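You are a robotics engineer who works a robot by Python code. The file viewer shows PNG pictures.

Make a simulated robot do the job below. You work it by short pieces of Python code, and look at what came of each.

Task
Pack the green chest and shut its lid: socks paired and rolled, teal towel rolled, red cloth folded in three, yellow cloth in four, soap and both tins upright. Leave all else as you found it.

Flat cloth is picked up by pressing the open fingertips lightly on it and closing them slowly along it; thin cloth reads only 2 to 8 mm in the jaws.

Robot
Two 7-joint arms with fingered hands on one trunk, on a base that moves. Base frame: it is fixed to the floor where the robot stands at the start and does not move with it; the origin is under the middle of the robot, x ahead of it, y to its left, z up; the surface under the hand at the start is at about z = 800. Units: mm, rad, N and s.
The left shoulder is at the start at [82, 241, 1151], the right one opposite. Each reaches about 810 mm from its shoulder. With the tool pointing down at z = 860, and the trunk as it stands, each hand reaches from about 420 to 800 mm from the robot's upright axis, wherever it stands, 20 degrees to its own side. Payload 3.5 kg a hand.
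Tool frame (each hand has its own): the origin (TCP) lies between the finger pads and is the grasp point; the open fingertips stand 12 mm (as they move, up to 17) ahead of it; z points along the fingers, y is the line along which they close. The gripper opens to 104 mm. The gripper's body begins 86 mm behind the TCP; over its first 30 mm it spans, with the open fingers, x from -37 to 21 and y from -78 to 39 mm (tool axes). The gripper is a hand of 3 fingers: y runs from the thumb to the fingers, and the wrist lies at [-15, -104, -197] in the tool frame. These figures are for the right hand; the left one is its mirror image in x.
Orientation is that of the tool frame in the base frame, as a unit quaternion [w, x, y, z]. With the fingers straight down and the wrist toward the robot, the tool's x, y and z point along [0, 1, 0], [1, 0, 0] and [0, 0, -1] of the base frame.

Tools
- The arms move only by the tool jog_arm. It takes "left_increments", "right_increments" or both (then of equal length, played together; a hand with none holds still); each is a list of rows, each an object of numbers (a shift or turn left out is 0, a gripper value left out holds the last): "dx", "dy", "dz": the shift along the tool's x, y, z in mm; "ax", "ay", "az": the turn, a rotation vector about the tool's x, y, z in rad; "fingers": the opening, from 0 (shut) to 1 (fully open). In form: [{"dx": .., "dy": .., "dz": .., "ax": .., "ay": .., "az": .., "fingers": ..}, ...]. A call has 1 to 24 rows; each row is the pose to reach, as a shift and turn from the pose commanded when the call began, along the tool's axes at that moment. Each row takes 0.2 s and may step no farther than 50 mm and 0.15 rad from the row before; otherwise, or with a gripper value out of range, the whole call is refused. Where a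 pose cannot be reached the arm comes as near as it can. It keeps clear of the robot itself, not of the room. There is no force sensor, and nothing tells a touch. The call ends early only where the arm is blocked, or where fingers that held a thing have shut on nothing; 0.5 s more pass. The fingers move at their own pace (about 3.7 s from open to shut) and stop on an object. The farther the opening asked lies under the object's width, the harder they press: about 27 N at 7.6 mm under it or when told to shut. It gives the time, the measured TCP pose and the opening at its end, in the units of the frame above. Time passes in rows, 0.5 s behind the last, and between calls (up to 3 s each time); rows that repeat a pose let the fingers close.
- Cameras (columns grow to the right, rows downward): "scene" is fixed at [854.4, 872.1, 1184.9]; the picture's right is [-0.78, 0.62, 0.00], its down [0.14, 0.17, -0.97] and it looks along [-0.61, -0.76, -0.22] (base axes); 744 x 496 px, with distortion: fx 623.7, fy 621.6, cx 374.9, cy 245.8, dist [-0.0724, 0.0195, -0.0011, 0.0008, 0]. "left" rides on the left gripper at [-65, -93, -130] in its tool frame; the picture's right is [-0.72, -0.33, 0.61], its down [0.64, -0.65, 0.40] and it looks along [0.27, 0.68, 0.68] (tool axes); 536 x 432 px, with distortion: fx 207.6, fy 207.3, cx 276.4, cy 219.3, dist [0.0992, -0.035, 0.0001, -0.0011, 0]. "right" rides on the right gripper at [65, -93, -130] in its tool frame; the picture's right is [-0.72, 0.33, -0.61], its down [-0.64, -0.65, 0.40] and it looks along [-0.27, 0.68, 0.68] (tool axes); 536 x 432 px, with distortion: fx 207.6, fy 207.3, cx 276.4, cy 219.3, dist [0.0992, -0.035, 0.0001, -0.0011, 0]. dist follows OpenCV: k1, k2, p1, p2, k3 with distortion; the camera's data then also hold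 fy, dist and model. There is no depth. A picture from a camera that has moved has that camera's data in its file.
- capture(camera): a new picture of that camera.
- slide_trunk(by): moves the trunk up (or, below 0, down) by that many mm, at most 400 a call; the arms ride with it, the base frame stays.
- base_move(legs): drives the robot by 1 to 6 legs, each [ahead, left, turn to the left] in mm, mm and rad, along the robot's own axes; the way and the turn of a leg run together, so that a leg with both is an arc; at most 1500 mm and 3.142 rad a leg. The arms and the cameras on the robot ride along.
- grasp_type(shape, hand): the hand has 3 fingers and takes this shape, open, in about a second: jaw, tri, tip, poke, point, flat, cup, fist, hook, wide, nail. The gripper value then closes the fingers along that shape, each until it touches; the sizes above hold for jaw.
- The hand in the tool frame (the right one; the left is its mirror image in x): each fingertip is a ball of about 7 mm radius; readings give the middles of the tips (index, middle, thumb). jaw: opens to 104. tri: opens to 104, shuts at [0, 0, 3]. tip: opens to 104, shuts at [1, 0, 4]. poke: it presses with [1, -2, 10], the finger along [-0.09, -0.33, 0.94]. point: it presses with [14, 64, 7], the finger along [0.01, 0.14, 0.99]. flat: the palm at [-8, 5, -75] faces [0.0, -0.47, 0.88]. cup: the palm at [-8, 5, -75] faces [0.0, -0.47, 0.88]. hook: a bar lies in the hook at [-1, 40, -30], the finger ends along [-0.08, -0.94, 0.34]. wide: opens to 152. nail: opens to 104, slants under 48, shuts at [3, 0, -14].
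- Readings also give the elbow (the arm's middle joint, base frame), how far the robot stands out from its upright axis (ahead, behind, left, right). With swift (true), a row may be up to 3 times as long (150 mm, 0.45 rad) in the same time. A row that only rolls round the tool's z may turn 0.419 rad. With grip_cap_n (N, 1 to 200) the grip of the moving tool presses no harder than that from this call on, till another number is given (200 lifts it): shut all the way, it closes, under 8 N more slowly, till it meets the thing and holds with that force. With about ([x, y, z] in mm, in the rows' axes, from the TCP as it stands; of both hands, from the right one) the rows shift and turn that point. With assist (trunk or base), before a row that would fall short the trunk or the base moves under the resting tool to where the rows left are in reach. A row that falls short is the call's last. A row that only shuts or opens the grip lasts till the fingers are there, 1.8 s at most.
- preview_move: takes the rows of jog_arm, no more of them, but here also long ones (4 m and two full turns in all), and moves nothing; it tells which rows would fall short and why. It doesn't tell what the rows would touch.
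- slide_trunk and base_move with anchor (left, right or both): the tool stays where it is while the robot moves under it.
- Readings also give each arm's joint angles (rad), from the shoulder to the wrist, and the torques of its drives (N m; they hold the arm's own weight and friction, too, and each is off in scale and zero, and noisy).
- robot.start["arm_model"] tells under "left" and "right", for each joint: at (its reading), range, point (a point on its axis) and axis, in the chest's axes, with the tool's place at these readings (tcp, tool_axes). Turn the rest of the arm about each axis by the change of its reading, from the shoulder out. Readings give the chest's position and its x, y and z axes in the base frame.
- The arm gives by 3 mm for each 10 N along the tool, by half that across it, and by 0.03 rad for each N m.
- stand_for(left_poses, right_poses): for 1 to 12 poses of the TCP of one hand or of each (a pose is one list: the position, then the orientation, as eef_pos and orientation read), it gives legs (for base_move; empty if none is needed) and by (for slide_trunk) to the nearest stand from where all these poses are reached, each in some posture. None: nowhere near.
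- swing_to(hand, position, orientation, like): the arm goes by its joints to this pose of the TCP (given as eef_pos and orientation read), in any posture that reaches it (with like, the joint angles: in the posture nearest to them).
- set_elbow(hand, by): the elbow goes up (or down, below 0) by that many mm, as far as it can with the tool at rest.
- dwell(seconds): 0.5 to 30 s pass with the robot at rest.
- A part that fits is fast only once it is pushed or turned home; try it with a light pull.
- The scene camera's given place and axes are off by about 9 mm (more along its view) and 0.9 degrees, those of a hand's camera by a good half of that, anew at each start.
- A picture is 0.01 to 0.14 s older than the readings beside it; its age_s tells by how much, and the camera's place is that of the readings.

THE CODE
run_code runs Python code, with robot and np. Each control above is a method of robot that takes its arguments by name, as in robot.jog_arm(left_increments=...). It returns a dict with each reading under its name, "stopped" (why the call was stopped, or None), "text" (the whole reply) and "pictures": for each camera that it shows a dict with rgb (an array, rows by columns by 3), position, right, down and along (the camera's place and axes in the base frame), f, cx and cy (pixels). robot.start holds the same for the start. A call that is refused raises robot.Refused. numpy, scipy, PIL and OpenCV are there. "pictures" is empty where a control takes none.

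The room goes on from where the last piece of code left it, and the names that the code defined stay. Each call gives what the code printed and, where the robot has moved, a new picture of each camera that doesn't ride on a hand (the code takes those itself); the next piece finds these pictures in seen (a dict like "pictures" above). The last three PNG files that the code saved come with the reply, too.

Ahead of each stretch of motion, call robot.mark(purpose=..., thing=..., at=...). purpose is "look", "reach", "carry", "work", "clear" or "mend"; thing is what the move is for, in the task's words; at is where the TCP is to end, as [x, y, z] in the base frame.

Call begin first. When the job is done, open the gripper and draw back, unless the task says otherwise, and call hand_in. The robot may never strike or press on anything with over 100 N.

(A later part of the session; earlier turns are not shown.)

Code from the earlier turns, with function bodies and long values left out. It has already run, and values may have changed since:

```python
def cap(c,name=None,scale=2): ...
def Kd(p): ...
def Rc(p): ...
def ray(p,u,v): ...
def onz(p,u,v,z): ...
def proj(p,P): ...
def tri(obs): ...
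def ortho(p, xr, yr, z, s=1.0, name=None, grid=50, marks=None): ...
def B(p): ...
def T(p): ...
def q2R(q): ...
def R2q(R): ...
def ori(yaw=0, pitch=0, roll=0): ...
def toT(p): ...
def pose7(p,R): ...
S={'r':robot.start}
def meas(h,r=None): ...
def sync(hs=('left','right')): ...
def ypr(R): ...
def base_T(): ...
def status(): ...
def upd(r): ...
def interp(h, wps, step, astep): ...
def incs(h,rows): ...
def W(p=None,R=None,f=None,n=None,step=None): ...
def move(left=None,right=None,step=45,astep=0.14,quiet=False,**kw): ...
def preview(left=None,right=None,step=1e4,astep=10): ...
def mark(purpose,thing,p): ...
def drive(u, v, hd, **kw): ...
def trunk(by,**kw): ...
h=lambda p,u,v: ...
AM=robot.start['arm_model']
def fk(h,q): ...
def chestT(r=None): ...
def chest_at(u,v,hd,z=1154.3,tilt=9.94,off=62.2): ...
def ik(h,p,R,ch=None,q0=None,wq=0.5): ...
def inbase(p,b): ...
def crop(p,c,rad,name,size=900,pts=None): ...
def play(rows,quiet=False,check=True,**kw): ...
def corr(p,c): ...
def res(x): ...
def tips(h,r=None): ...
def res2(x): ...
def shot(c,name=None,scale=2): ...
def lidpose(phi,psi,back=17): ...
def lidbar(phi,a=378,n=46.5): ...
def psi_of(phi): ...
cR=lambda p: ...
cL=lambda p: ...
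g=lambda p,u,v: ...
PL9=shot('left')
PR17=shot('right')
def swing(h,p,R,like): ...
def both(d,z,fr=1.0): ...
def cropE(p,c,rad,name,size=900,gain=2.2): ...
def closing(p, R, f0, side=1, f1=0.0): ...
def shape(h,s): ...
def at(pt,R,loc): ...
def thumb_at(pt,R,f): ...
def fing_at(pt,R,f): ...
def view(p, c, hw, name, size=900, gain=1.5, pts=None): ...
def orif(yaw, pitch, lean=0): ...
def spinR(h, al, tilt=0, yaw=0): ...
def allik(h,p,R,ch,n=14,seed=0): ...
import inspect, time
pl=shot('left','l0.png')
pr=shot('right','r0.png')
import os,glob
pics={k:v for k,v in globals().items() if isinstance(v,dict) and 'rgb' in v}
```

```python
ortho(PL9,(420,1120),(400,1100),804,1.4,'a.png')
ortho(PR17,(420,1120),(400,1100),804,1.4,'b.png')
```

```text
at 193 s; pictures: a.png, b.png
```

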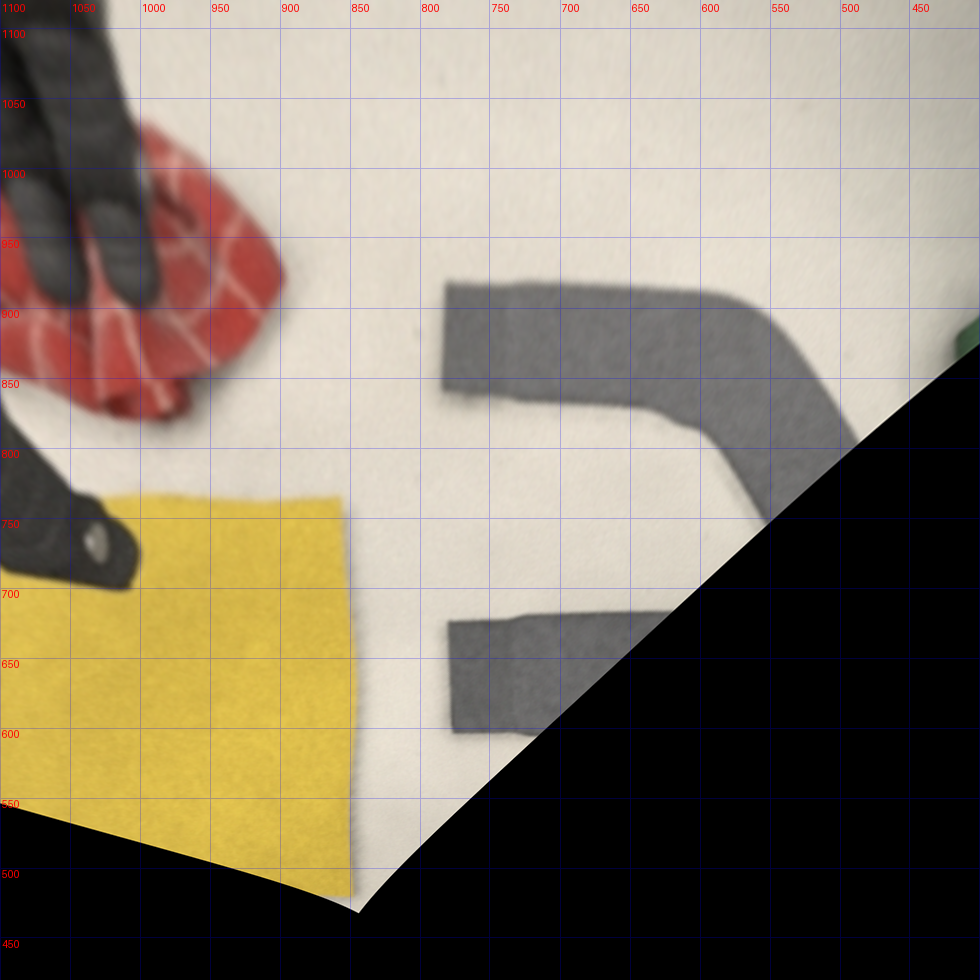

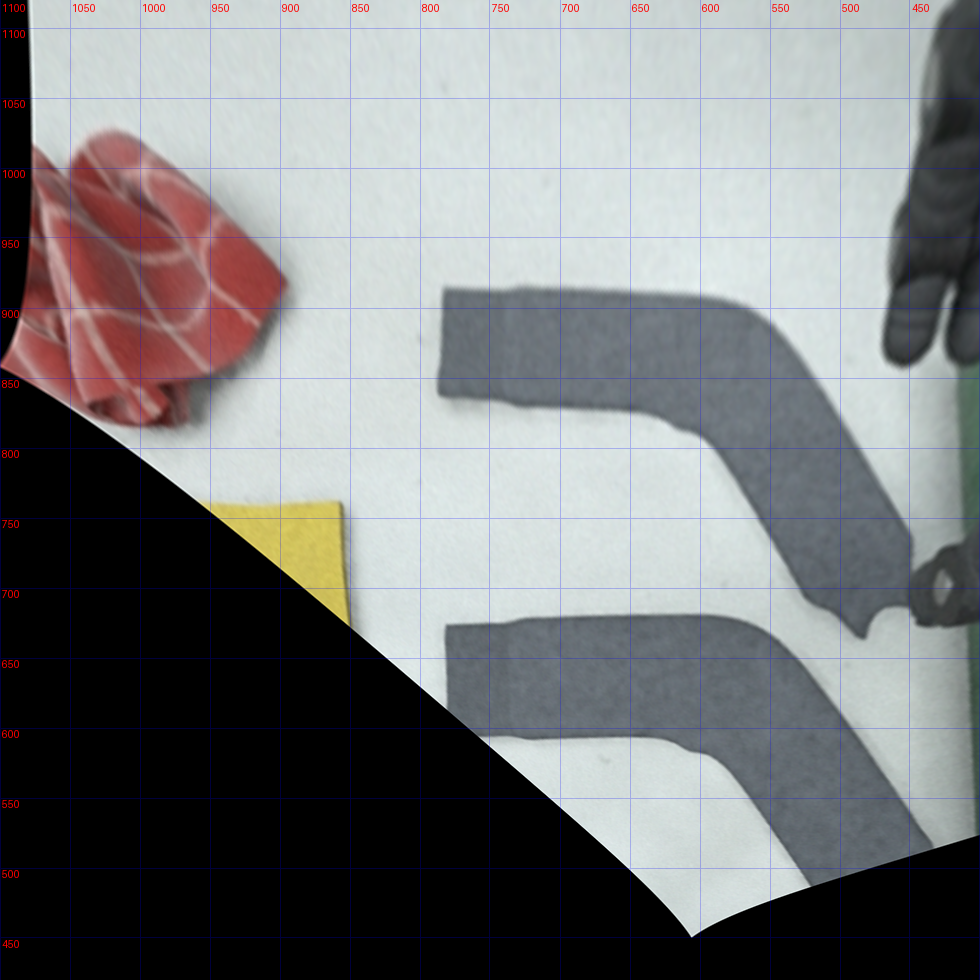

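```python
YS=-42.
def dirs(y): a=np.radians(y); return np.array([np.cos(a),np.sin(a),0]),np.array([-np.sin(a),np.cos(a),0])
fw,lf=dirs(YS)
CUF=np.array([482.,728,0])
like=[1.0,0.74,-1.45,1.76,0.05,-0.25,2.2]
for hh,sg in(('left',1),('right',-1)):
    c=CUF+fw*40
    q=np.array(like)
    print(hh)
    for (z,al,tilt,dy) in [(1000,189,30,60),(816,189,30,20),(950,185,15,20),(1085,180,0,20)]:
        P=c+lf*sg*dy+[0,0,z]
        q,e,pts=ik(hh,P,spinR(hh,al,tilt,YS),None,q)
        print(z,al,q.round(2),round(e,1),'elb',pts[3].round(),'wr',pts[5].round())
    for al in range(190,730,10):
        q,e,pts=ik(hh,P,spinR(hh,al,0,YS),None,q,wq=2)
        if al%40==0 or e>2: print(al,q.round(2),round(e,1),'elb',pts[3].round())
        if e>5: break
for hh,sg in(('left',1),('right',-1)):
    R=spinR(hh,189,30,YS); print(hh,R.round(2))
    for nm,l in(('idx',[6,7+26,4]),('mid',[-11,7+26,4]),('th',[0,-8-26,3])):
        l=np.array(l,float)*[-sg,1,1]; w=R@l; print(nm,round(w@fw,1),round(w@lf,1),round(w[2],1))
    w=R@np.array([-65*sg,-93,-130]);print('cam',round(w@fw,1),round(w@lf,1),round(w[2],1))
```

```text
left
1000 189 [ 1.77  0.92 -1.89  2.    0.36 -0.11  2.25] 0.0 elb [ 617. 1220. 1150.] wr [ 602.  952. 1072.]
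816 189 [ 1.01  0.68 -1.46  1.63  0.08 -0.03  2.02] 0.0 elb [ 572. 1184.  987.] wr [575. 922. 888.]
950 185 [ 1.12  0.8  -1.37  1.87  0.25 -0.06  2.19] 0.0 elb [ 590. 1207. 1023.] wr [580. 931. 978.]
1085 180 [ 1.24  0.84 -1.24  2.02  0.44 -0.13  2.37] 0.0 elb [ 602. 1211. 1055.] wr [ 579.  932. 1070.]
200 [ 1.    0.75 -1.03  1.93  0.23  0.07  2.15] 0.0 elb [ 580. 1203. 1004.]
240 [ 0.88  0.53 -0.85  1.6  -0.01  0.65  1.7 ] 0.0 elb [ 552. 1157.  960.]
280 [ 1.02  0.33 -0.79  1.18 -0.18  1.26  1.27] 0.0 elb [ 552. 1089.  974.]
320 [ 1.24  0.19 -0.78  0.81 -0.39  1.76  0.76] 0.0 elb [ 561. 1030. 1028.]
360 [ 1.4   0.18 -0.82  0.77 -0.67  1.92  0.19] 0.0 elb [ 572. 1018. 1070.]
400 [ 1.4   0.31 -0.81  1.12 -0.97  1.77 -0.25] 0.0 elb [ 590. 1052. 1074.]
440 [ 1.32  0.46 -0.77  1.54 -1.29  1.51 -0.59] 0.0 elb [ 600. 1099. 1057.]
480 [ 1.15  0.58 -0.72  1.89 -1.65  1.17 -0.92] 0.0 elb [ 594. 1147. 1025.]
520 [ 0.93  0.64 -0.71  2.04 -1.97  0.71 -1.36] 0.0 elb [ 571. 1183.  985.]
560 [ 1.13  0.79 -1.2   1.93 -2.03 -0.14 -1.82] 0.1 elb [ 593. 1205. 1029.]
600 [ 1.21  0.67 -1.36  1.6  -2.48 -0.76 -1.93] 0.0 elb [ 596. 1164. 1029.]
640 [ 1.29  0.47 -1.34  1.18 -2.8  -1.29 -2.19] 0.0 elb [ 591. 1101. 1035.]
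680 [ 1.53  0.3  -1.61  0.81 -2.84 -1.74 -2.71] 0.0 elb [ 589. 1040. 1090.]
700 [ 1.65  0.2  -1.79  0.63 -2.84 -1.91 -2.98] 8.3 elb [ 579. 1011. 1119.]
right
1000 189 [ 1.42  1.06 -1.5   2.19  0.42 -0.4   2.09] 0.0 elb [  15.  479. 1101.] wr [ 272.  586. 1072.]
816 189 [ 0.75  0.74 -1.19  1.78 -0.04 -0.22  2.03] 0.0 elb [ 37. 546. 958.] wr [299. 615. 888.]
950 185 [ 0.81  0.84 -1.07  2.03  0.13 -0.27  2.18] 0.0 elb [ 24. 525. 986.] wr [290. 609. 978.]
1085 180 [ 0.93  0.86 -0.92  2.19  0.32 -0.38  2.36] 0.0 elb [  34.  511. 1010.] wr [ 289.  610. 1070.]
200 [ 0.75  0.76 -0.79  2.1   0.04 -0.14  2.2 ] 0.0 elb [ 33. 536. 971.]
240 [ 0.64  0.53 -0.59  1.8  -0.23  0.49  1.77] 0.0 elb [ 65. 581. 925.]
280 [ 0.79  0.38 -0.52  1.44 -0.38  1.09  1.33] 0.0 elb [124. 587. 936.]
320 [ 1.02  0.31 -0.53  1.18 -0.56  1.54  0.87] 0.0 elb [175. 575. 979.]
360 [ 1.17  0.32 -0.55  1.16 -0.82  1.74  0.39] 0.0 elb [ 192.  559. 1017.]
400 [ 1.21  0.39 -0.56  1.41 -1.12  1.71 -0.03] 0.0 elb [ 178.  542. 1030.]
440 [ 1.15  0.5  -0.55  1.76 -1.46  1.54 -0.37] 0.0 elb [ 146.  530. 1021.]
480 [ 0.99  0.6  -0.55  2.07 -1.86  1.25 -0.71] 0.0 elb [104. 528. 997.]
520 [ 0.77  0.66 -0.57  2.22 -2.29  0.81 -1.1 ] 0.0 elb [ 59. 543. 963.]
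560 [ 0.68  0.7  -0.68  2.1  -2.57  0.17 -1.52] 0.0 elb [ 35. 551. 953.]
600 [ 0.79  0.67 -0.84  1.8  -2.84 -0.49 -1.81] 0.0 elb [ 59. 544. 962.]
640 [ 1.12  0.64 -1.16  1.44 -2.84 -1.08 -2.28] 0.0 elb [ 113.  521. 1013.]
680 [ 1.5   0.56 -1.58  1.18 -2.84 -1.47 -2.82] 0.0 elb [ 162.  511. 1090.]
700 [ 1.69  0.49 -1.78  1.04 -2.84 -1.61 -2.98] 24.4 elb [ 187.  517. 1133.]
left [[ 0.45  0.68 -0.58]
 [ 0.26 -0.72 -0.64]
 [-0.86  0.14 -0.5 ]]
idx 31.7 -9.0 7.6
mid 34.3 -0.6 -6.9
th -33.6 0.1 -6.1
cam -102.0 87.8 108.0
right [[ 0.21  0.79  0.58]
 [ 0.47 -0.6   0.64]
 [ 0.86  0.14 -0.5 ]]
idx 31.7 9.0 7.6
mid 34.3 0.6 -6.9
th -33.6 -0.1 -6.1
cam -102.0 -87.8 108.0
at 193 s; pictures: none, as the robot has not moved
```

```python
def swingpath(hh,q0,q1,ch=None,n=10):
    c,C=ch or chestT();sg=1 if hh=='left' else -1
    for t in np.linspace(0,1,n+1):
        a_,b_,pts=fk(hh,np.array(q0)+(np.array(q1)-np.array(q0))*t);P=C@a_+c;Rr=C@b_
        print(round(t,1),'tcp',P.round(),'cam',(P+Rr@[-65*sg,-93,-130]).round(),'wr',(C@pts[5]+c).round(),'fing',(P+Rr@[0,60,0]).round())
c=CUF+fw*40
qR,e,_=ik('right',c-lf*90+[0,0,985],spinR('right',189,30,YS),None,[1.0,0.9,-1.2,2.1,0.2,-0.3,2.1]);print(qR.round(2),e)
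swingpath('right',S['r']['right_joint angles'],qR)
pL=meas('left')[0]+[0,40,170]
q0,e,_=ik('left',pL,orif(-51,35,-25));print(q0.round(2),e)
qL,e,_=ik('left',c+lf*80+[0,0,985],spinR('left',189,30,YS),None,[1.3,0.85,-1.6,1.9,0.2,-0.1,2.2]);print(qL.round(2),e)
swingpath('left',q0,qL)
```

```text
[ 1.28  1.15 -1.4   2.17  0.52 -0.32  1.93] 0.0033857572149551818
0.0 tcp [509. 690. 986.] cam [ 404.  735. 1115.] wr [ 408.  654. 1182.] fing [567. 703. 986.]
0.1 tcp [492. 747. 995.] cam [ 419.  742. 1152.] wr [ 397.  640. 1167.] fing [550. 739. 987.]
0.2 tcp [ 488.  780. 1028.] cam [ 443.  710. 1179.] wr [ 384.  627. 1153.] fing [537. 763. 997.]
0.3 tcp [ 496.  784. 1064.] cam [ 461.  655. 1172.] wr [ 370.  615. 1138.] fing [ 526.  776. 1012.]
0.4 tcp [ 508.  763. 1086.] cam [ 460.  603. 1129.] wr [ 355.  604. 1124.] fing [ 518.  779. 1029.]
0.5 tcp [ 517.  729. 1088.] cam [ 435.  578. 1068.] wr [ 340.  594. 1111.] fing [ 513.  773. 1047.]
0.6 tcp [ 516.  696. 1071.] cam [ 391.  590. 1017.] wr [ 323.  586. 1098.] fing [ 513.  755. 1063.]
0.7 tcp [ 505.  672. 1045.] cam [ 345.  625. 1000.] wr [ 306.  578. 1086.] fing [ 517.  725. 1071.]
0.8 tcp [ 488.  658. 1021.] cam [ 315.  658. 1020.] wr [ 288.  572. 1075.] fing [ 520.  684. 1065.]
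0.9 tcp [ 469.  648. 1002.] cam [ 308.  665. 1061.] wr [ 270.  567. 1065.] fing [ 516.  638. 1039.]
1.0 tcp [452. 634. 985.] cam [ 317.  637. 1093.] wr [ 252.  563. 1057.] fing [499. 598. 993.]
[ 2.04  1.08 -2.36  2.42  2.84  0.92 -0.76] 0.009920110417310068
[ 1.74  0.96 -1.9   1.97  0.32 -0.05  2.25] 0.002816144470137341
0.0 tcp [603. 848. 966.] cam [ 479.  943. 1041.] wr [ 522. 1038. 1051.] fing [645. 819. 997.]
0.1 tcp [ 585.  818. 1004.] cam [ 479.  940. 1064.] wr [ 531. 1030. 1051.] fing [ 626.  792. 1038.]
0.2 tcp [ 560.  800. 1033.] cam [ 477.  944. 1081.] wr [ 541. 1022. 1050.] fing [ 600.  773. 1068.]
0.3 tcp [ 533.  792. 1050.] cam [ 478.  950. 1091.] wr [ 550. 1015. 1050.] fing [ 571.  761. 1085.]
0.4 tcp [ 509.  789. 1055.] cam [ 481.  954. 1097.] wr [ 560. 1007. 1051.] fing [ 545.  753. 1088.]
0.5 tcp [ 493.  789. 1050.] cam [ 487.  954. 1100.] wr [ 569.  999. 1051.] fing [ 525.  747. 1079.]
0.6 tcp [ 487.  789. 1036.] cam [ 495.  949. 1100.] wr [ 578.  992. 1052.] fing [ 516.  743. 1061.]
0.7 tcp [ 491.  786. 1019.] cam [ 504.  939. 1098.] wr [ 587.  985. 1053.] fing [ 520.  737. 1039.]
0.8 tcp [ 507.  781. 1003.] cam [ 516.  926. 1096.] wr [ 597.  979. 1054.] fing [ 538.  731. 1017.]
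0.9 tcp [532. 772. 990.] cam [ 530.  910. 1093.] wr [ 606.  972. 1055.] fing [ 567.  724. 1000.]
1.0 tcp [565. 761. 985.] cam [ 548.  894. 1093.] wr [ 615.  967. 1057.] fing [606. 718. 993.]
at 193 s; pictures: none, as the robot has not moved
```

```python
c=CUF+fw*40
mark('reach','socks',c-lf*90+[0,0,985])
swing('right',c-lf*90+[0,0,985],spinR('right',189,30,YS),[1.0,0.9,-1.2,2.1,0.2,-0.3,2.1])
mark('reach','socks',c+lf*80+[0,0,985])
move(left=[W(meas('left')[0]+[0,40,150],orif(-51,35,-25))])
shape('left','jaw')
swing('left',c+lf*80+[0,0,985],spinR('left',189,30,YS),[1.3,0.85,-1.6,1.9,0.2,-0.1,2.2])
pl=shot('left','l0.png'); pr=shot('right','r0.png')
```

```text
goal [ 1.28  1.15 -1.4   2.17  0.52 -0.32  1.93] 0.0 path [[491.0, 786.0, 1046.0], [517.0, 729.0, 1088.0], [497.0, 664.0, 1033.0]]
t 198.3 stopped None base [ 113.  1018.5  -36.5] chest [ 160.  981. 1156.] trunk [-251.0, 503.0]
  left [602.6 807.5 795.5] [-51.1  26.9  -5.7] w 95.9 err [-0.1 -0.8  0. ] elb [ 612. 1185. 1074.] q [ 1.46  0.77 -2.1   2.02  2.8   0.98 -1.12]
  right [451.2 634.5 984.6] [-37.6   7.7  59.7] w 99.5 err [0. 0. 0.] elb [ -16.  485. 1086.] q [ 1.24  1.14 -1.35  2.18  0.56 -0.33  1.88]
t 199.6 stopped None base [ 113.  1018.5  -36.5] chest [ 160.  981. 1156.] trunk [-251.0, 503.0]
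  left [602.3 846.9 945.3] [-34.5  31.1 -29.7] w 95.9 err [-0.3 -0.7 -0.2] elb [ 591. 1292. 1122.] q [ 1.6   1.17 -1.94  2.39  2.86  0.87 -0.97]
  right [451.3 634.  984.3] [-37.5   7.8  59.7] w 99.5 err [ 0.1 -0.5 -0.3] elb [ -16.  485. 1086.] q [ 1.24  1.14 -1.35  2.18  0.56 -0.33  1.88]
jaw 96.3 [[-5.9, 59.0, 2.1], [11.2, 61.9, 4.6], [-9.5, -53.1, 3.8]] None
goal [ 1.74  0.96 -1.9   1.98  0.32 -0.05  2.25] 0.0 path [[561.0, 796.0, 1033.0], [506.0, 787.0, 1046.0], [504.0, 782.0, 1009.0]]
t 204.4 stopped None base [ 113.  1018.5  -36.5] chest [ 160.  981. 1157.] trunk [-251.0, 503.0]
  left [565.3 760.8 984.6] [-46.4   7.9 -59.7] w 99.5 err [0. 0. 0.] elb [ 612. 1235. 1137.] q [ 1.7   0.97 -1.85  1.98  0.6  -0.06  1.96]
  right [451.3 634.4 984.6] [-37.5   7.8  59.6] w 99.5 err [ 0.1 -0.   0. ] elb [ -16.  485. 1086.] q [ 1.24  1.14 -1.35  2.18  0.56 -0.33  1.88]
at 204 s; pictures: scene, l0.png, r0.png
```

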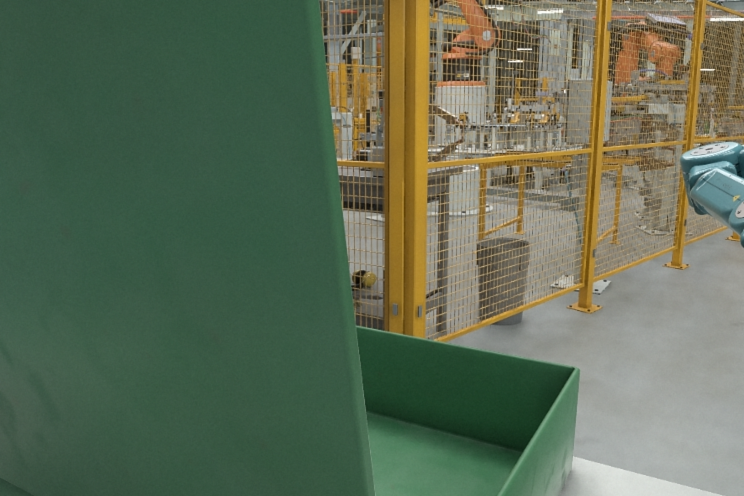

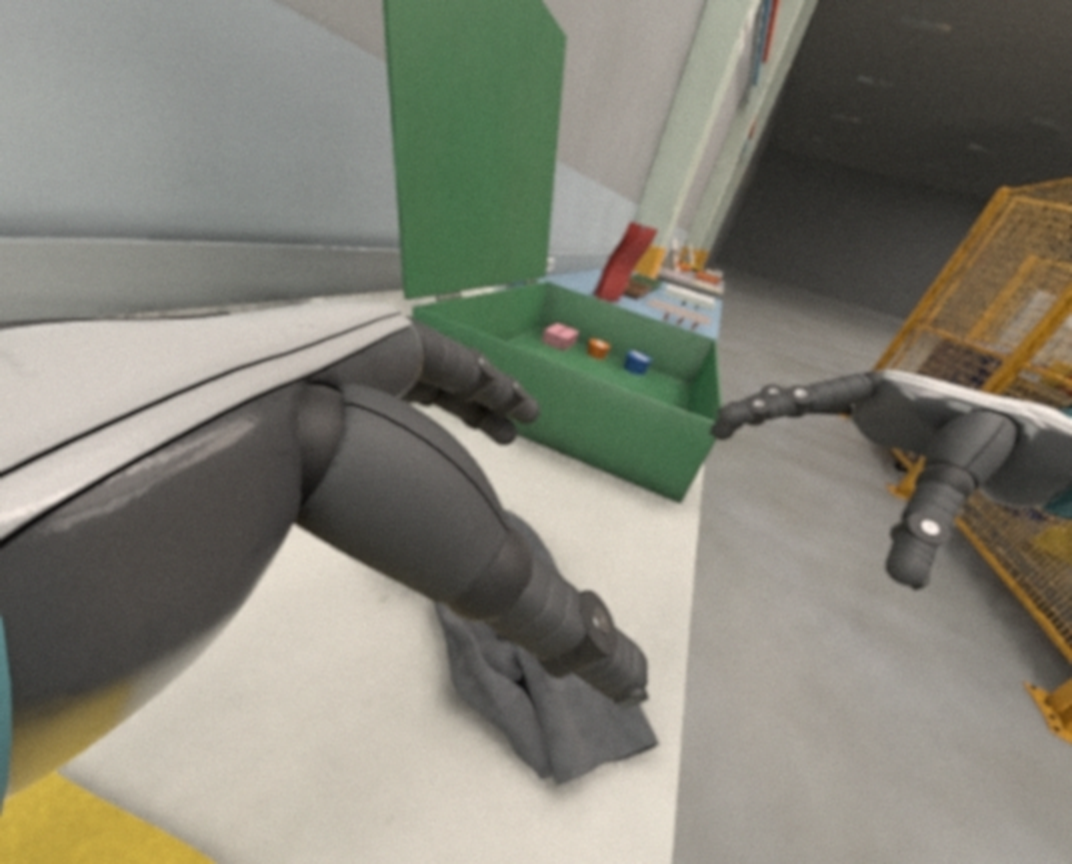

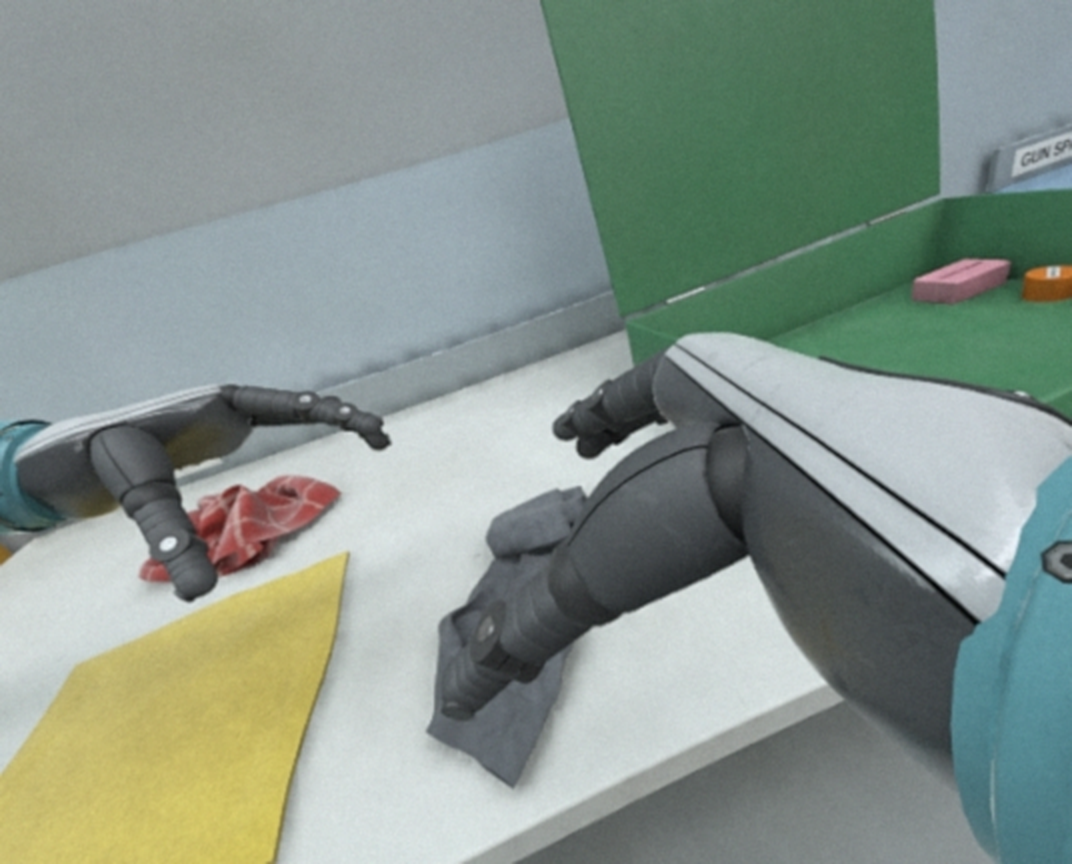

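```python
SG={'left':1,'right':-1}
def pv(rowsd):
    a={hh+'_increments':incs(hh,[(np.array(p_,float),R_,None) for p_,R_ in v]) for hh,v in rowsd.items()}
    r=robot.preview_move(**a);print(r['text']);return r
def spinrows(c,z,gap,a0,a1,da=35,yaw=YS,tilt=0):
    f_,l_=dirs(yaw);als=np.linspace(a0,a1,int(np.ceil(abs(a1-a0)/da))+1)[1:]
    return {hh:[(np.array([c[0],c[1],z])+l_*SG[hh]*gap/2,spinR(hh,al,tilt,yaw)) for al in als] for hh in SG}
c=CUF+fw*42
rows={hh:[(c+lf*(SG[hh]*19+3)+[0,0,816.3],spinR(hh,189,30,YS)),(c+lf*(SG[hh]*19+3)+[0,0,950],spinR(hh,185,15,YS)),(c+lf*(SG[hh]*19+3)+[0,0,1085],spinR(hh,180,0,YS))] for hh in SG}
sp=spinrows(c,1085,38,180,705,35)
for hh in SG: rows[hh]+=sp[hh]
print(len(rows['left']))
r=pv(rows)
```

```text
18
every row is in reach
left fingertips at the last pose, as now bent (base frame): [[199.0, 870.0, 1095.0], [201.0, 867.0, 1111.0], [305.0, 826.0, 1070.0]]
right fingertips at the last pose, as now bent (base frame): [[187.0, 839.0, 1094.0], [190.0, 839.0, 1111.0], [292.0, 794.0, 1070.0]]
at 204 s; pictures: scene
```

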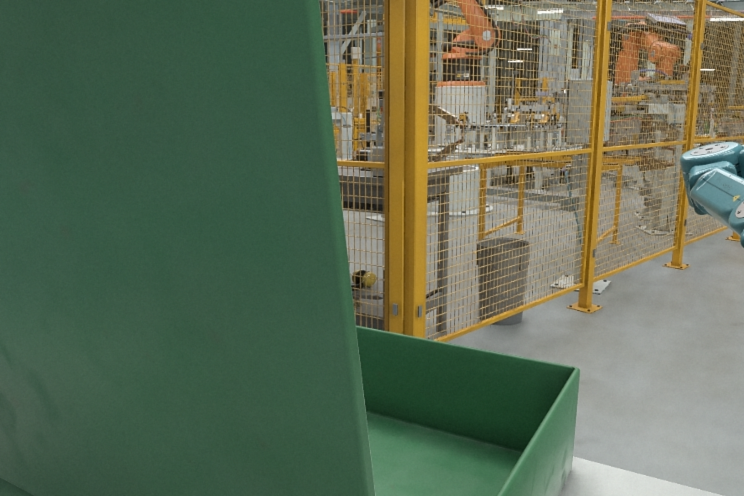

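```python
rows={hh:[(c+lf*(SG[hh]*19+3)+[0,0,816.3],spinR(hh,189,30,YS)),(c+lf*(SG[hh]*19+3)+[0,0,1085],spinR(hh,180,0,YS))] for hh in SG}
sp=spinrows(c,1085,38,180,660,40);sp2=spinrows(c,1085,38,660,820,16)
for hh in SG: rows[hh]+=sp[hh]+sp2[hh]
r=pv(rows)
print(tri([(pl,657/2,744/2),(pr,514/2,786/2)]),tri([(pl,561/2,783/2),(pr,428/2,731/2)]))
vl=view(pl,(520,720,805),110,'a.png');vr=view(pr,(520,720,805),110,'b.png')
```

```text
every row is in reach
left fingertips at the last pose, as now bent (base frame): [[267.0, 842.0, 1029.0], [251.0, 846.0, 1025.0], [243.0, 852.0, 1143.0]]
right fingertips at the last pose, as now bent (base frame): [[255.0, 812.0, 1030.0], [240.0, 819.0, 1025.0], [229.0, 820.0, 1143.0]]
(array([458.17251835, 703.49255835, 804.30347991]), [array([0.8, 1.6]), array([ 0.6, -1.8])]) (array([509.1022344 , 755.28498074, 809.00218098]), [array([0.6, 2.1]), array([ 0.7, -1.6])])
at 204 s; pictures: scene, a.png, b.png
```

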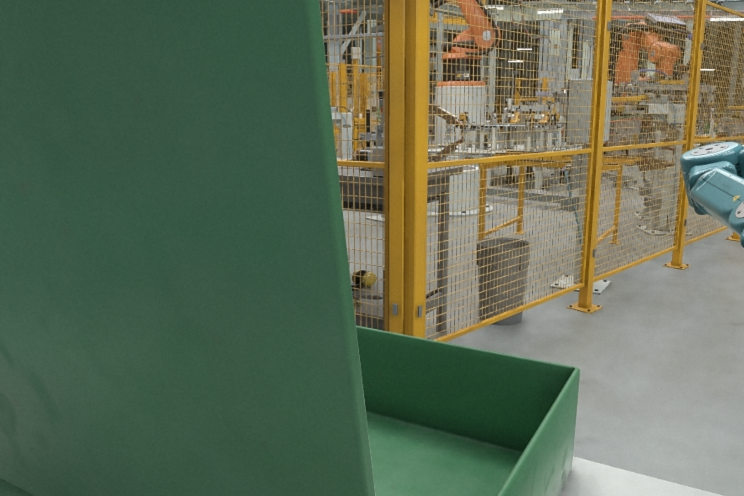

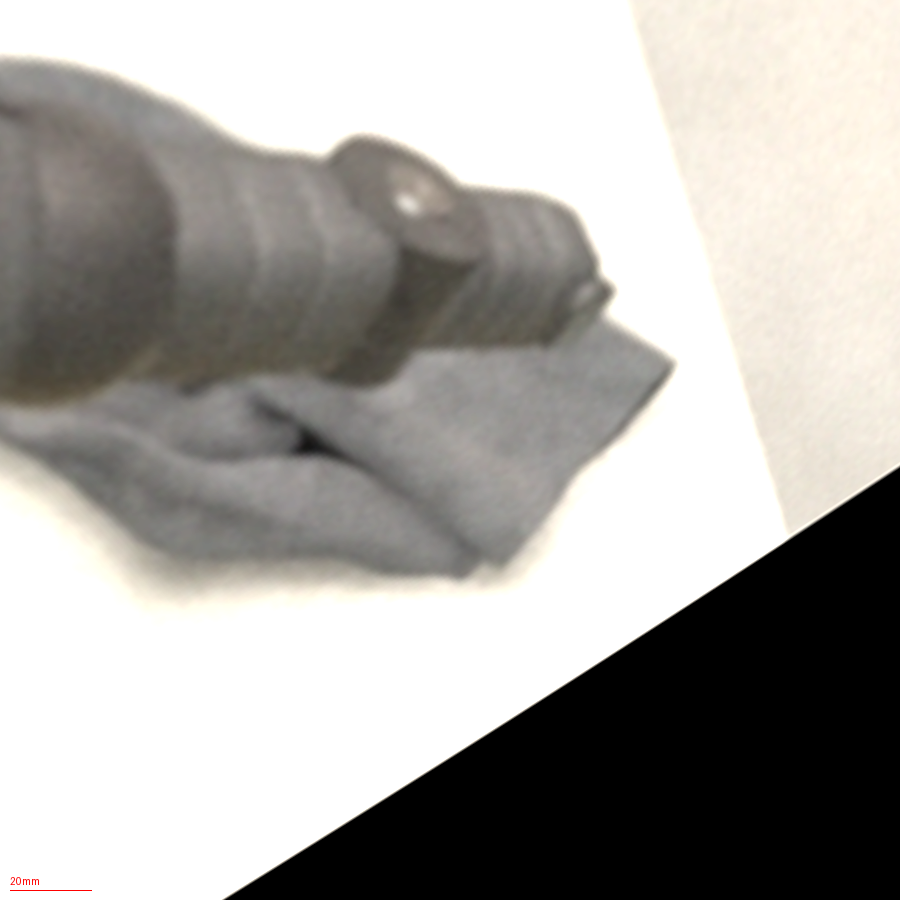

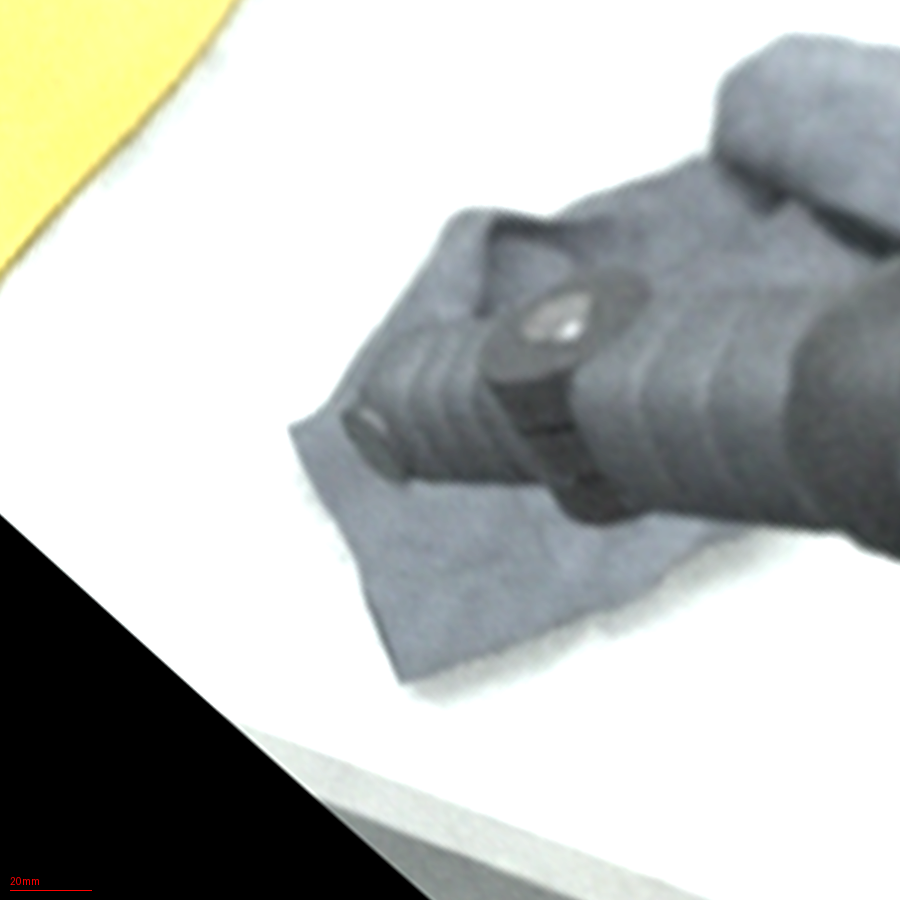

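```python
YS=-43.;fw,lf=dirs(YS);CUF=np.array([483.5,729.4,0])
c=CUF+fw*47+lf*3
GAP=40
PP={hh:c+lf*SG[hh]*GAP/2 for hh in SG}
RR={hh:spinR(hh,189,30,YS) for hh in SG}
mark('reach','socks',PP['left']+[0,0,816.3])
move(**{hh:[W(PP[hh]+lf*SG[hh]*8+[0,0,860],RR[hh],f=0.52,n=8),W(PP[hh]+[0,0,828],n=2),W(PP[hh]+[0,0,816.5],n=2)] for hh in SG},grip_cap_n=25)
print(tips('left'),tips('right'))
pl=shot('left','l0.png'); pr=shot('right','r0.png')
```

```text
t 207.1 stopped None base [ 113.  1018.5  -36.5] chest [ 160.  981. 1157.] trunk [-251.0, 503.0]
  left [533.3 714.3 818.6] [-47.6   8.  -59.9] w 53.8 err [-0.3  0.1  2.1] elb [ 577. 1178.  996.] q [ 1.06  0.68 -1.51  1.59  0.37  0.03  1.77]
  right [506.7 685.2 816.8] [-38.3   7.8  59.8] w 53.4 err [0.4 0.3 0.3] elb [ 41. 552. 951.] q [ 0.73  0.7  -1.15  1.76  0.04 -0.23  1.93]
[[551.42786614 685.71657791 826.48358433]
 [557.89460743 690.0843222  812.60395656]
 [507.9574386  737.49404002 812.02272863]] [[536.66403882 669.1732174  824.38423927]
 [533.03510531 662.27378038 810.27967935]
 [481.43132641 708.19610197 811.17432032]]
at 207 s; pictures: scene, l0.png, r0.png
```

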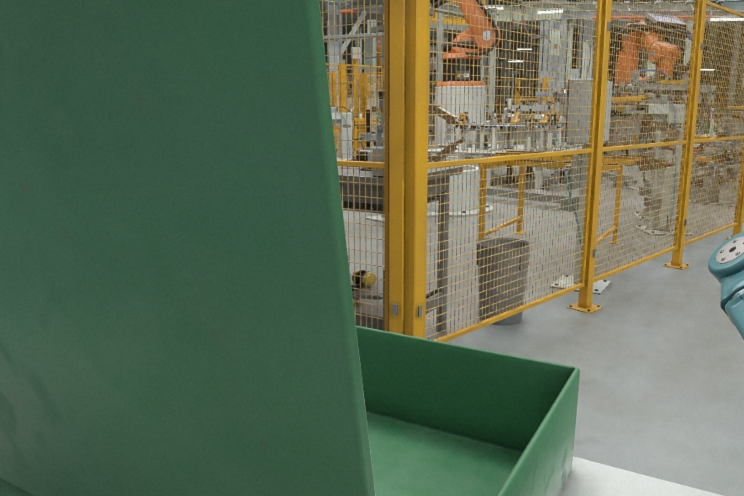

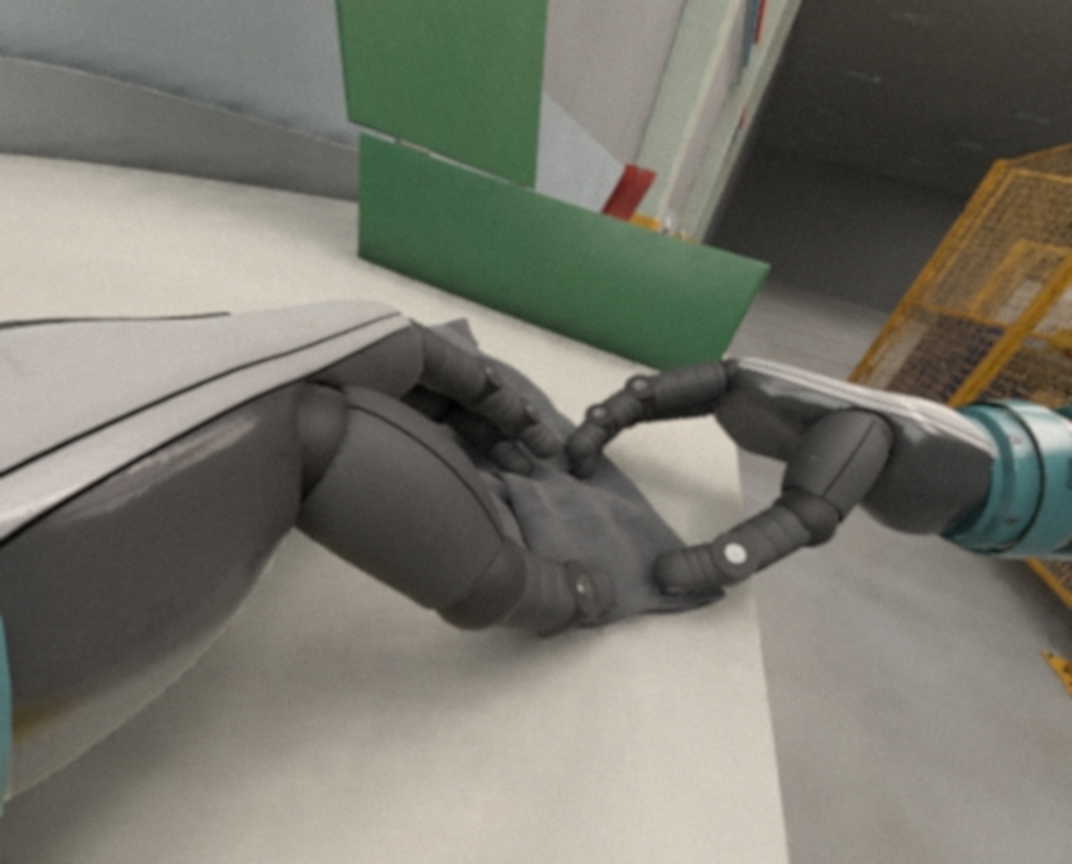

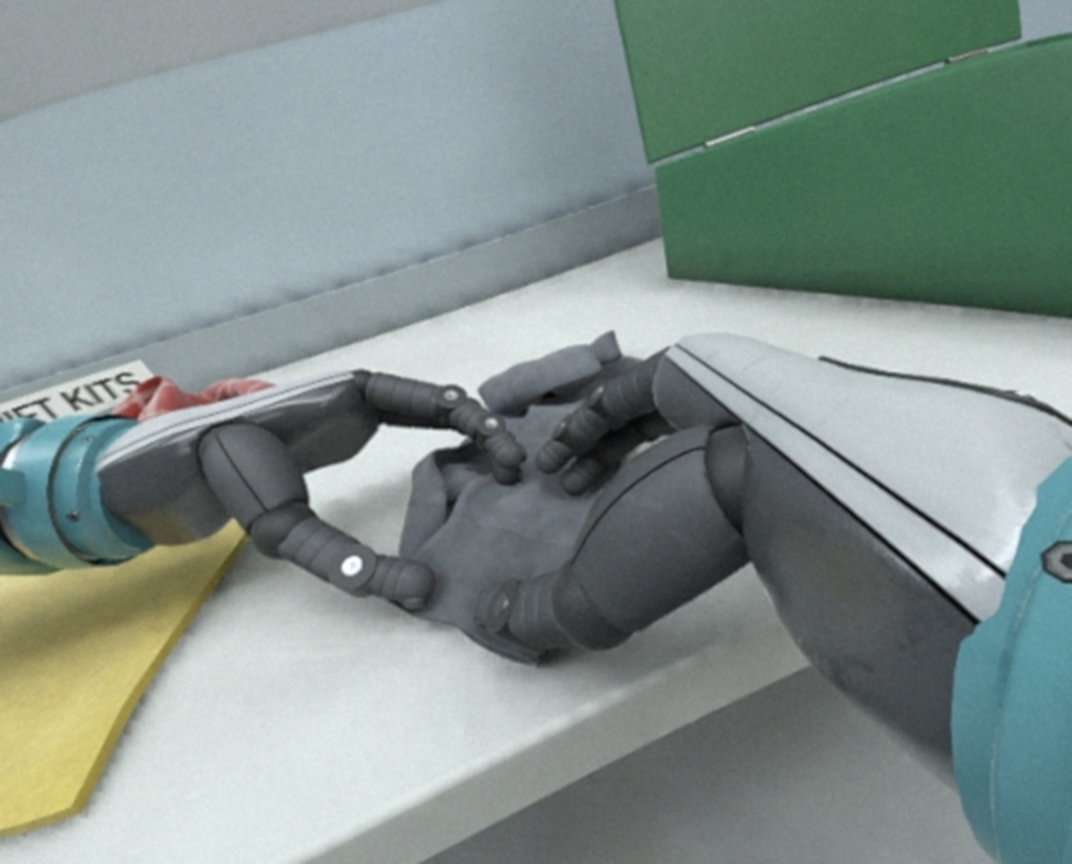

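```python
mark('work','socks',PP['left']+[0,0,900])
Z={'left':817.0,'right':815.6}
rows={}
for hh in SG:
    rows[hh]=[W(PP[hh]+[0,0,Z[hh]]+fw*1.2*i,f=0.52*(1-i/10),n=1) for i in range(1,11)]+[W(f=0,n=3)]
move(**rows,grip_cap_n=25,quiet=True)
status()
move(**{hh:[W(PP[hh]+fw*20+[0,0,850],n=3),W(PP[hh]+fw*30+[0,0,900],spinR(hh,187,24,YS),n=2)] for hh in SG})
pl=shot('left','l0.png'); pr=shot('right','r0.png')
```

```text
t 210.2 stopped None base [ 113.  1018.5  -36.5] chest [ 159.  981. 1157.] trunk [-251.0, 503.0]
  left [542.  705.7 820.7] [-47.6   8.2 -59.8] w 5.5 err [-0.3 -0.3  3.7] elb [ 581. 1167. 1002.] q [ 1.1   0.65 -1.54  1.54  0.38  0.05  1.78]
  right [515.6 676.6 819.2] [-38.3   8.   60. ] w 0.0 err [ 0.5 -0.2  3.6] elb [ 50. 549. 955.] q [ 0.77  0.7  -1.17  1.72  0.06 -0.21  1.92]
STOPPED stopped in row 5 (left hand): the held thing left the tool; the commanded pose is now the measured one []
t 211.9 stopped stopped in row 5 (left hand): the held thing left the tool; the commanded pose is now the measured one base [ 113.  1018.5  -36.5] chest [ 160.  981. 1157.] trunk [-251.0, 503.0]
  left [554.9 693.8 901. ] [-45.7   6.1 -65.9] w 0.0 err [-0.6  0.1  1. ] elb [ 601. 1168. 1045.] q [ 1.29  0.7  -1.6   1.64  0.52  0.03  1.89]
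  right [528.3 665.  900.6] [-40.2   6.7  65.7] w 0.0 err [0.1 0.5 0.6] elb [ 54. 525. 986.] q [ 0.91  0.76 -1.17  1.85  0.24 -0.28  1.96]
Traceback (most recent call last):
  File "code94", line 8, in <module>
    move(**{hh:[W(PP[hh]+fw*20+[0,0,850],n=3),W(PP[hh]+fw*30+[0,0,900],spinR(hh,187,24,YS),n=2)] for hh in SG})
    ~~~~^^^^^^^^^^^^^^^^^^^^^^^^^^^^^^^^^^^^^^^^^^^^^^^^^^^^^^^^^^^^^^^^^^^^^^^^^^^^^^^^^^^^^^^^^^^^^^^^^^^^^^^
  File "code4", line 69, in move
    return play(rows,quiet,**kw)
  File "code17", line 21, in play
    print('STOPPED',r['stopped'],far);status();sync(list(rows));raise RuntimeError('stopped')
                                                                ^^^^^^^^^^^^^^^^^^^^^^^^^^^^^
RuntimeError: stopped
at 212 s; pictures: scene
```

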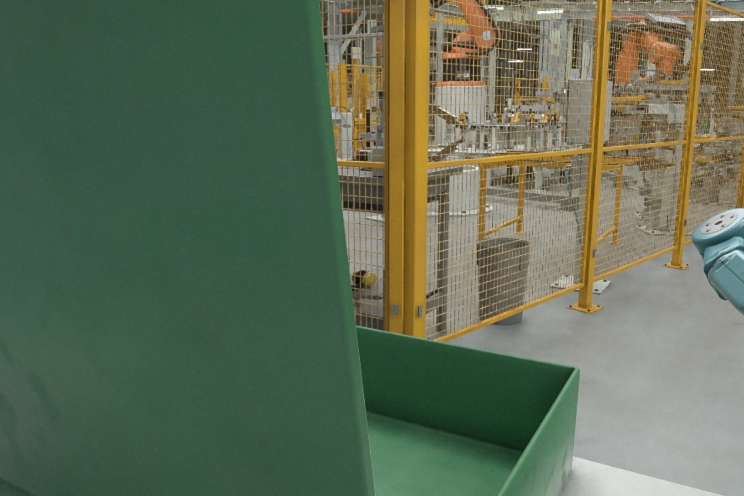

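```python
pl=shot('left','l0.png'); pr=shot('right','r0.png')
```

```text
at 212 s; pictures: l0.png, r0.png
```

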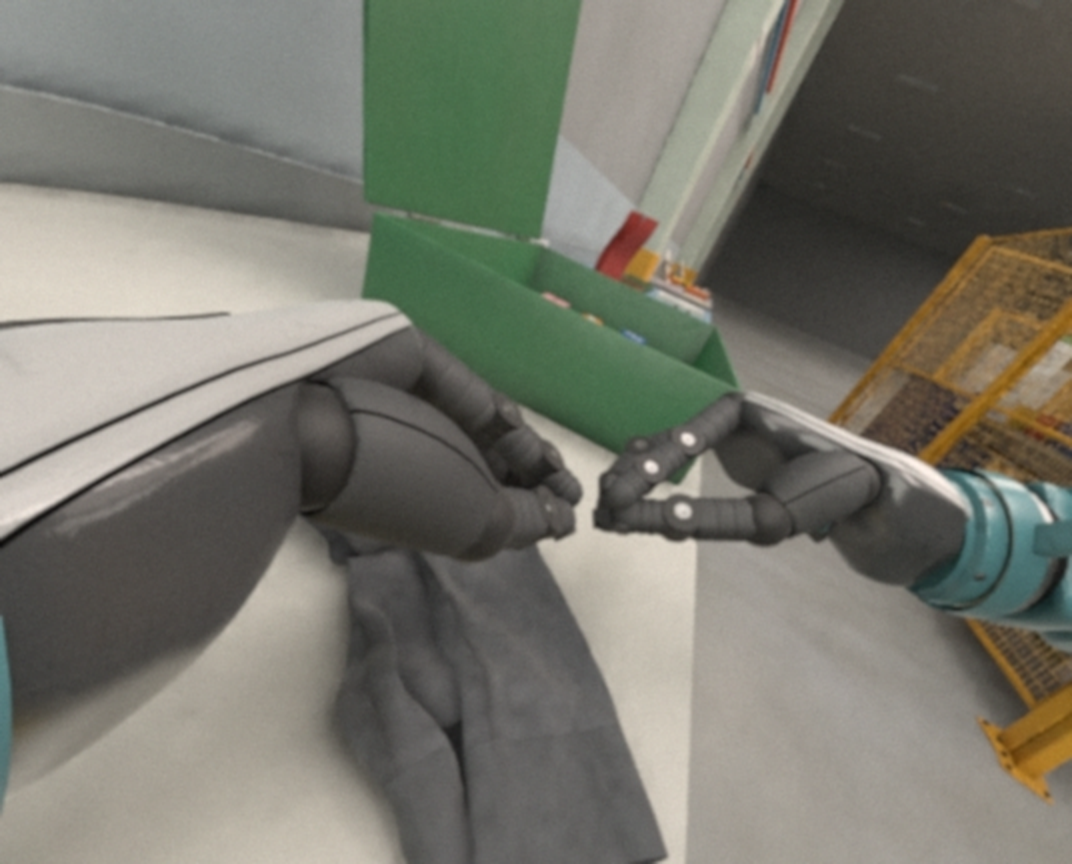

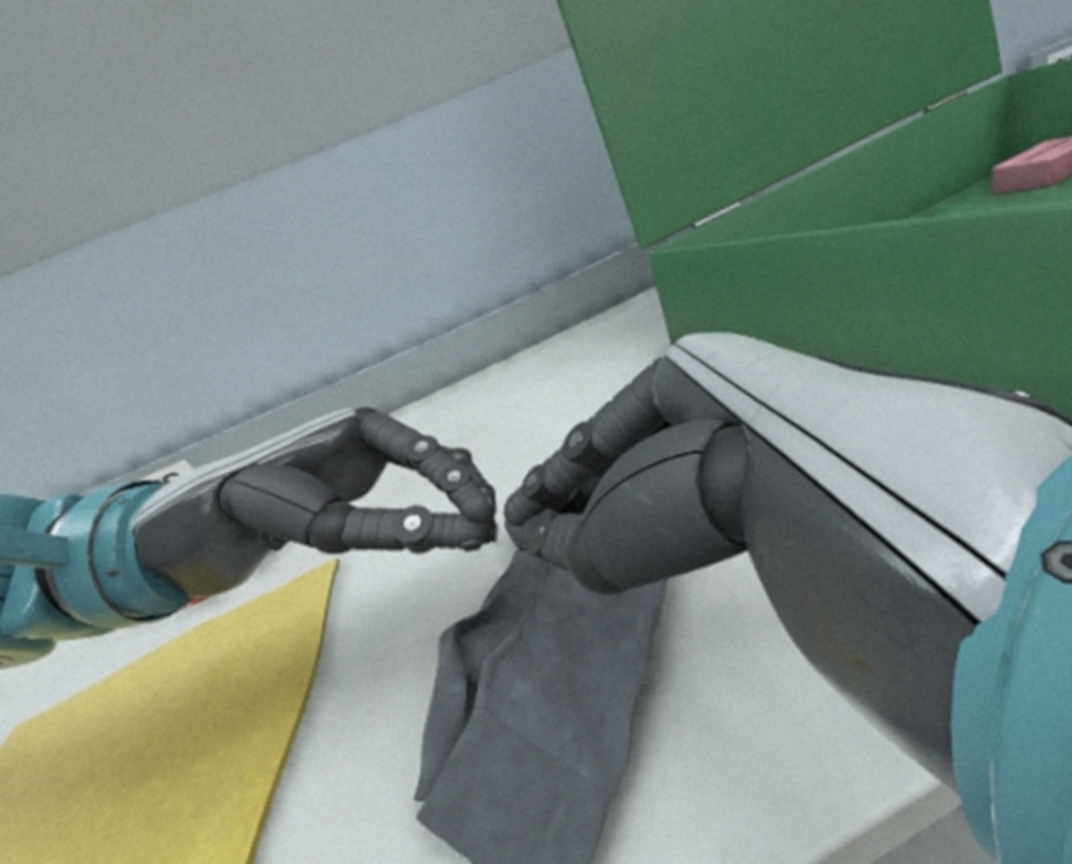

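```python
ortho(pl,(400,700),(570,870),806,3,'a.png');ortho(pr,(400,700),(570,870),806,3,'b.png')
print(S['r']['left_fingertips'],S['r']['right_fingertips'])
from scipy.optimize import brentq
def loc(hh,f):
    s_=-SG[hh]
    return np.array([6*s_,7+52*f,4-f]),np.array([-11*s_,7+52*f,4.]),np.array([0,-8-52*f,3-f])
def sidepose(hh,f,tilt,yaw,almax=222):
    i_,m_,t_=loc(hh,f)
    g_=lambda al:(spinR(hh,al,tilt,yaw)@(m_-t_))[2]
    al=min(brentq(g_,170,260),almax);R=spinR(hh,al,tilt,yaw)
    mid=R@(m_+t_)/2;mid[2]=min((R@m_)[2],(R@t_)[2])
    return al,R,mid
for tl in (30,45):
  for f in (0.55,0.4,0.3,0.2,0.1,0.05,0):
    al,R,mid=sidepose('right',f,tl,0);print(tl,f,round(al,1),mid.round(1),[(R@x).round(1).tolist() for x in loc('right',f)],(R@[65,-93,-130]).round(),(R@[-15,-104,-197]).round())
```

```text
[[-4.1, 5.3, 3.4], [10.7, 3.9, 3.4], [2.1, -1.7, 2.5]] [[7.3, 1.5, 4.0], [-12.3, 4.8, 4.7], [-2.9, -1.6, 0.1]]
30 0.55 189.4 [ 0.4  0.  -6.4] [[34.1, 8.8, 8.4], [36.9, 0.9, -6.4], [-36.1, -0.9, -6.4]] [-102.  -88.  107.] [-100. -186.   71.]
30 0.4 191.8 [ 0.6  0.1 -6.4] [[26.0, 8.9, 8.2], [29.5, 0.9, -6.4], [-28.2, -0.7, -6.4]] [-104.  -90.  104.] [ -99. -189.   67.]
30 0.3 194.3 [ 0.9  0.2 -6.4] [[20.4, 8.9, 8.0], [24.6, 0.9, -6.4], [-22.9, -0.6, -6.4]] [-106.  -93.  100.] [ -97. -191.   64.]
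30 0.2 198.1 [ 1.2  0.3 -6.4] [[14.7, 8.9, 7.7], [20.0, 0.9, -6.4], [-17.5, -0.4, -6.4]] [-109.  -96.   93.] [ -94. -194.   58.]
30 0.1 204.7 [ 1.8  0.4 -6.2] [[8.6, 8.7, 7.2], [15.7, 1.0, -6.2], [-12.0, -0.2, -6.2]] [-112. -103.   82.] [ -88. -199.   49.]
30 0.05 210.1 [ 2.3  0.5 -6.1] [[5.3, 8.4, 6.7], [13.8, 1.1, -6.1], [-9.2, -0.1, -6.1]] [-113. -108.   73.] [ -82. -203.   42.]
30 0 218.0 [ 3.   0.7 -5.8] [[1.8, 8.0, 5.8], [12.3, 1.3, -5.8], [-6.3, 0.1, -5.8]] [-113. -116.   60.] [ -73. -209.   33.]
45 0.55 189.9 [ 0.5 -1.6 -6.2] [[34.0, 10.9, 6.1], [37.0, -0.5, -6.2], [-36.1, -2.7, -6.2]] [-103.  -58.  126.] [-100. -162.  116.]
45 0.4 192.4 [ 0.7 -1.5 -6.2] [[25.9, 10.9, 5.8], [29.5, -0.6, -6.2], [-28.1, -2.5, -6.2]] [-105.  -61.  123.] [ -98. -165.  113.]
45 0.3 195.0 [ 0.9 -1.5 -6.2] [[20.3, 10.8, 5.6], [24.7, -0.6, -6.2], [-22.8, -2.4, -6.2]] [-107.  -64.  119.] [ -97. -169.  110.]
45 0.2 198.9 [ 1.3 -1.4 -6.2] [[14.5, 10.7, 5.3], [20.0, -0.5, -6.2], [-17.4, -2.2, -6.2]] [-109.  -70.  114.] [ -94. -173.  105.]
45 0.1 205.7 [ 1.9 -1.2 -6.1] [[8.4, 10.3, 4.8], [15.8, -0.4, -6.1], [-11.9, -2.0, -6.1]] [-112.  -79.  105.] [ -87. -181.   98.]
45 0.05 211.2 [ 2.4 -1.1 -6. ] [[5.1, 9.9, 4.4], [13.9, -0.3, -6.0], [-9.1, -1.8, -6.0]] [-113.  -87.   97.] [ -81. -186.   92.]
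45 0 219.3 [ 3.1 -0.8 -5.7] [[1.6, 9.2, 3.6], [12.4, -0.1, -5.7], [-6.2, -1.5, -5.7]] [-113.  -98.   86.] [ -71. -194.   84.]
at 212 s; pictures: a.png, b.png
```

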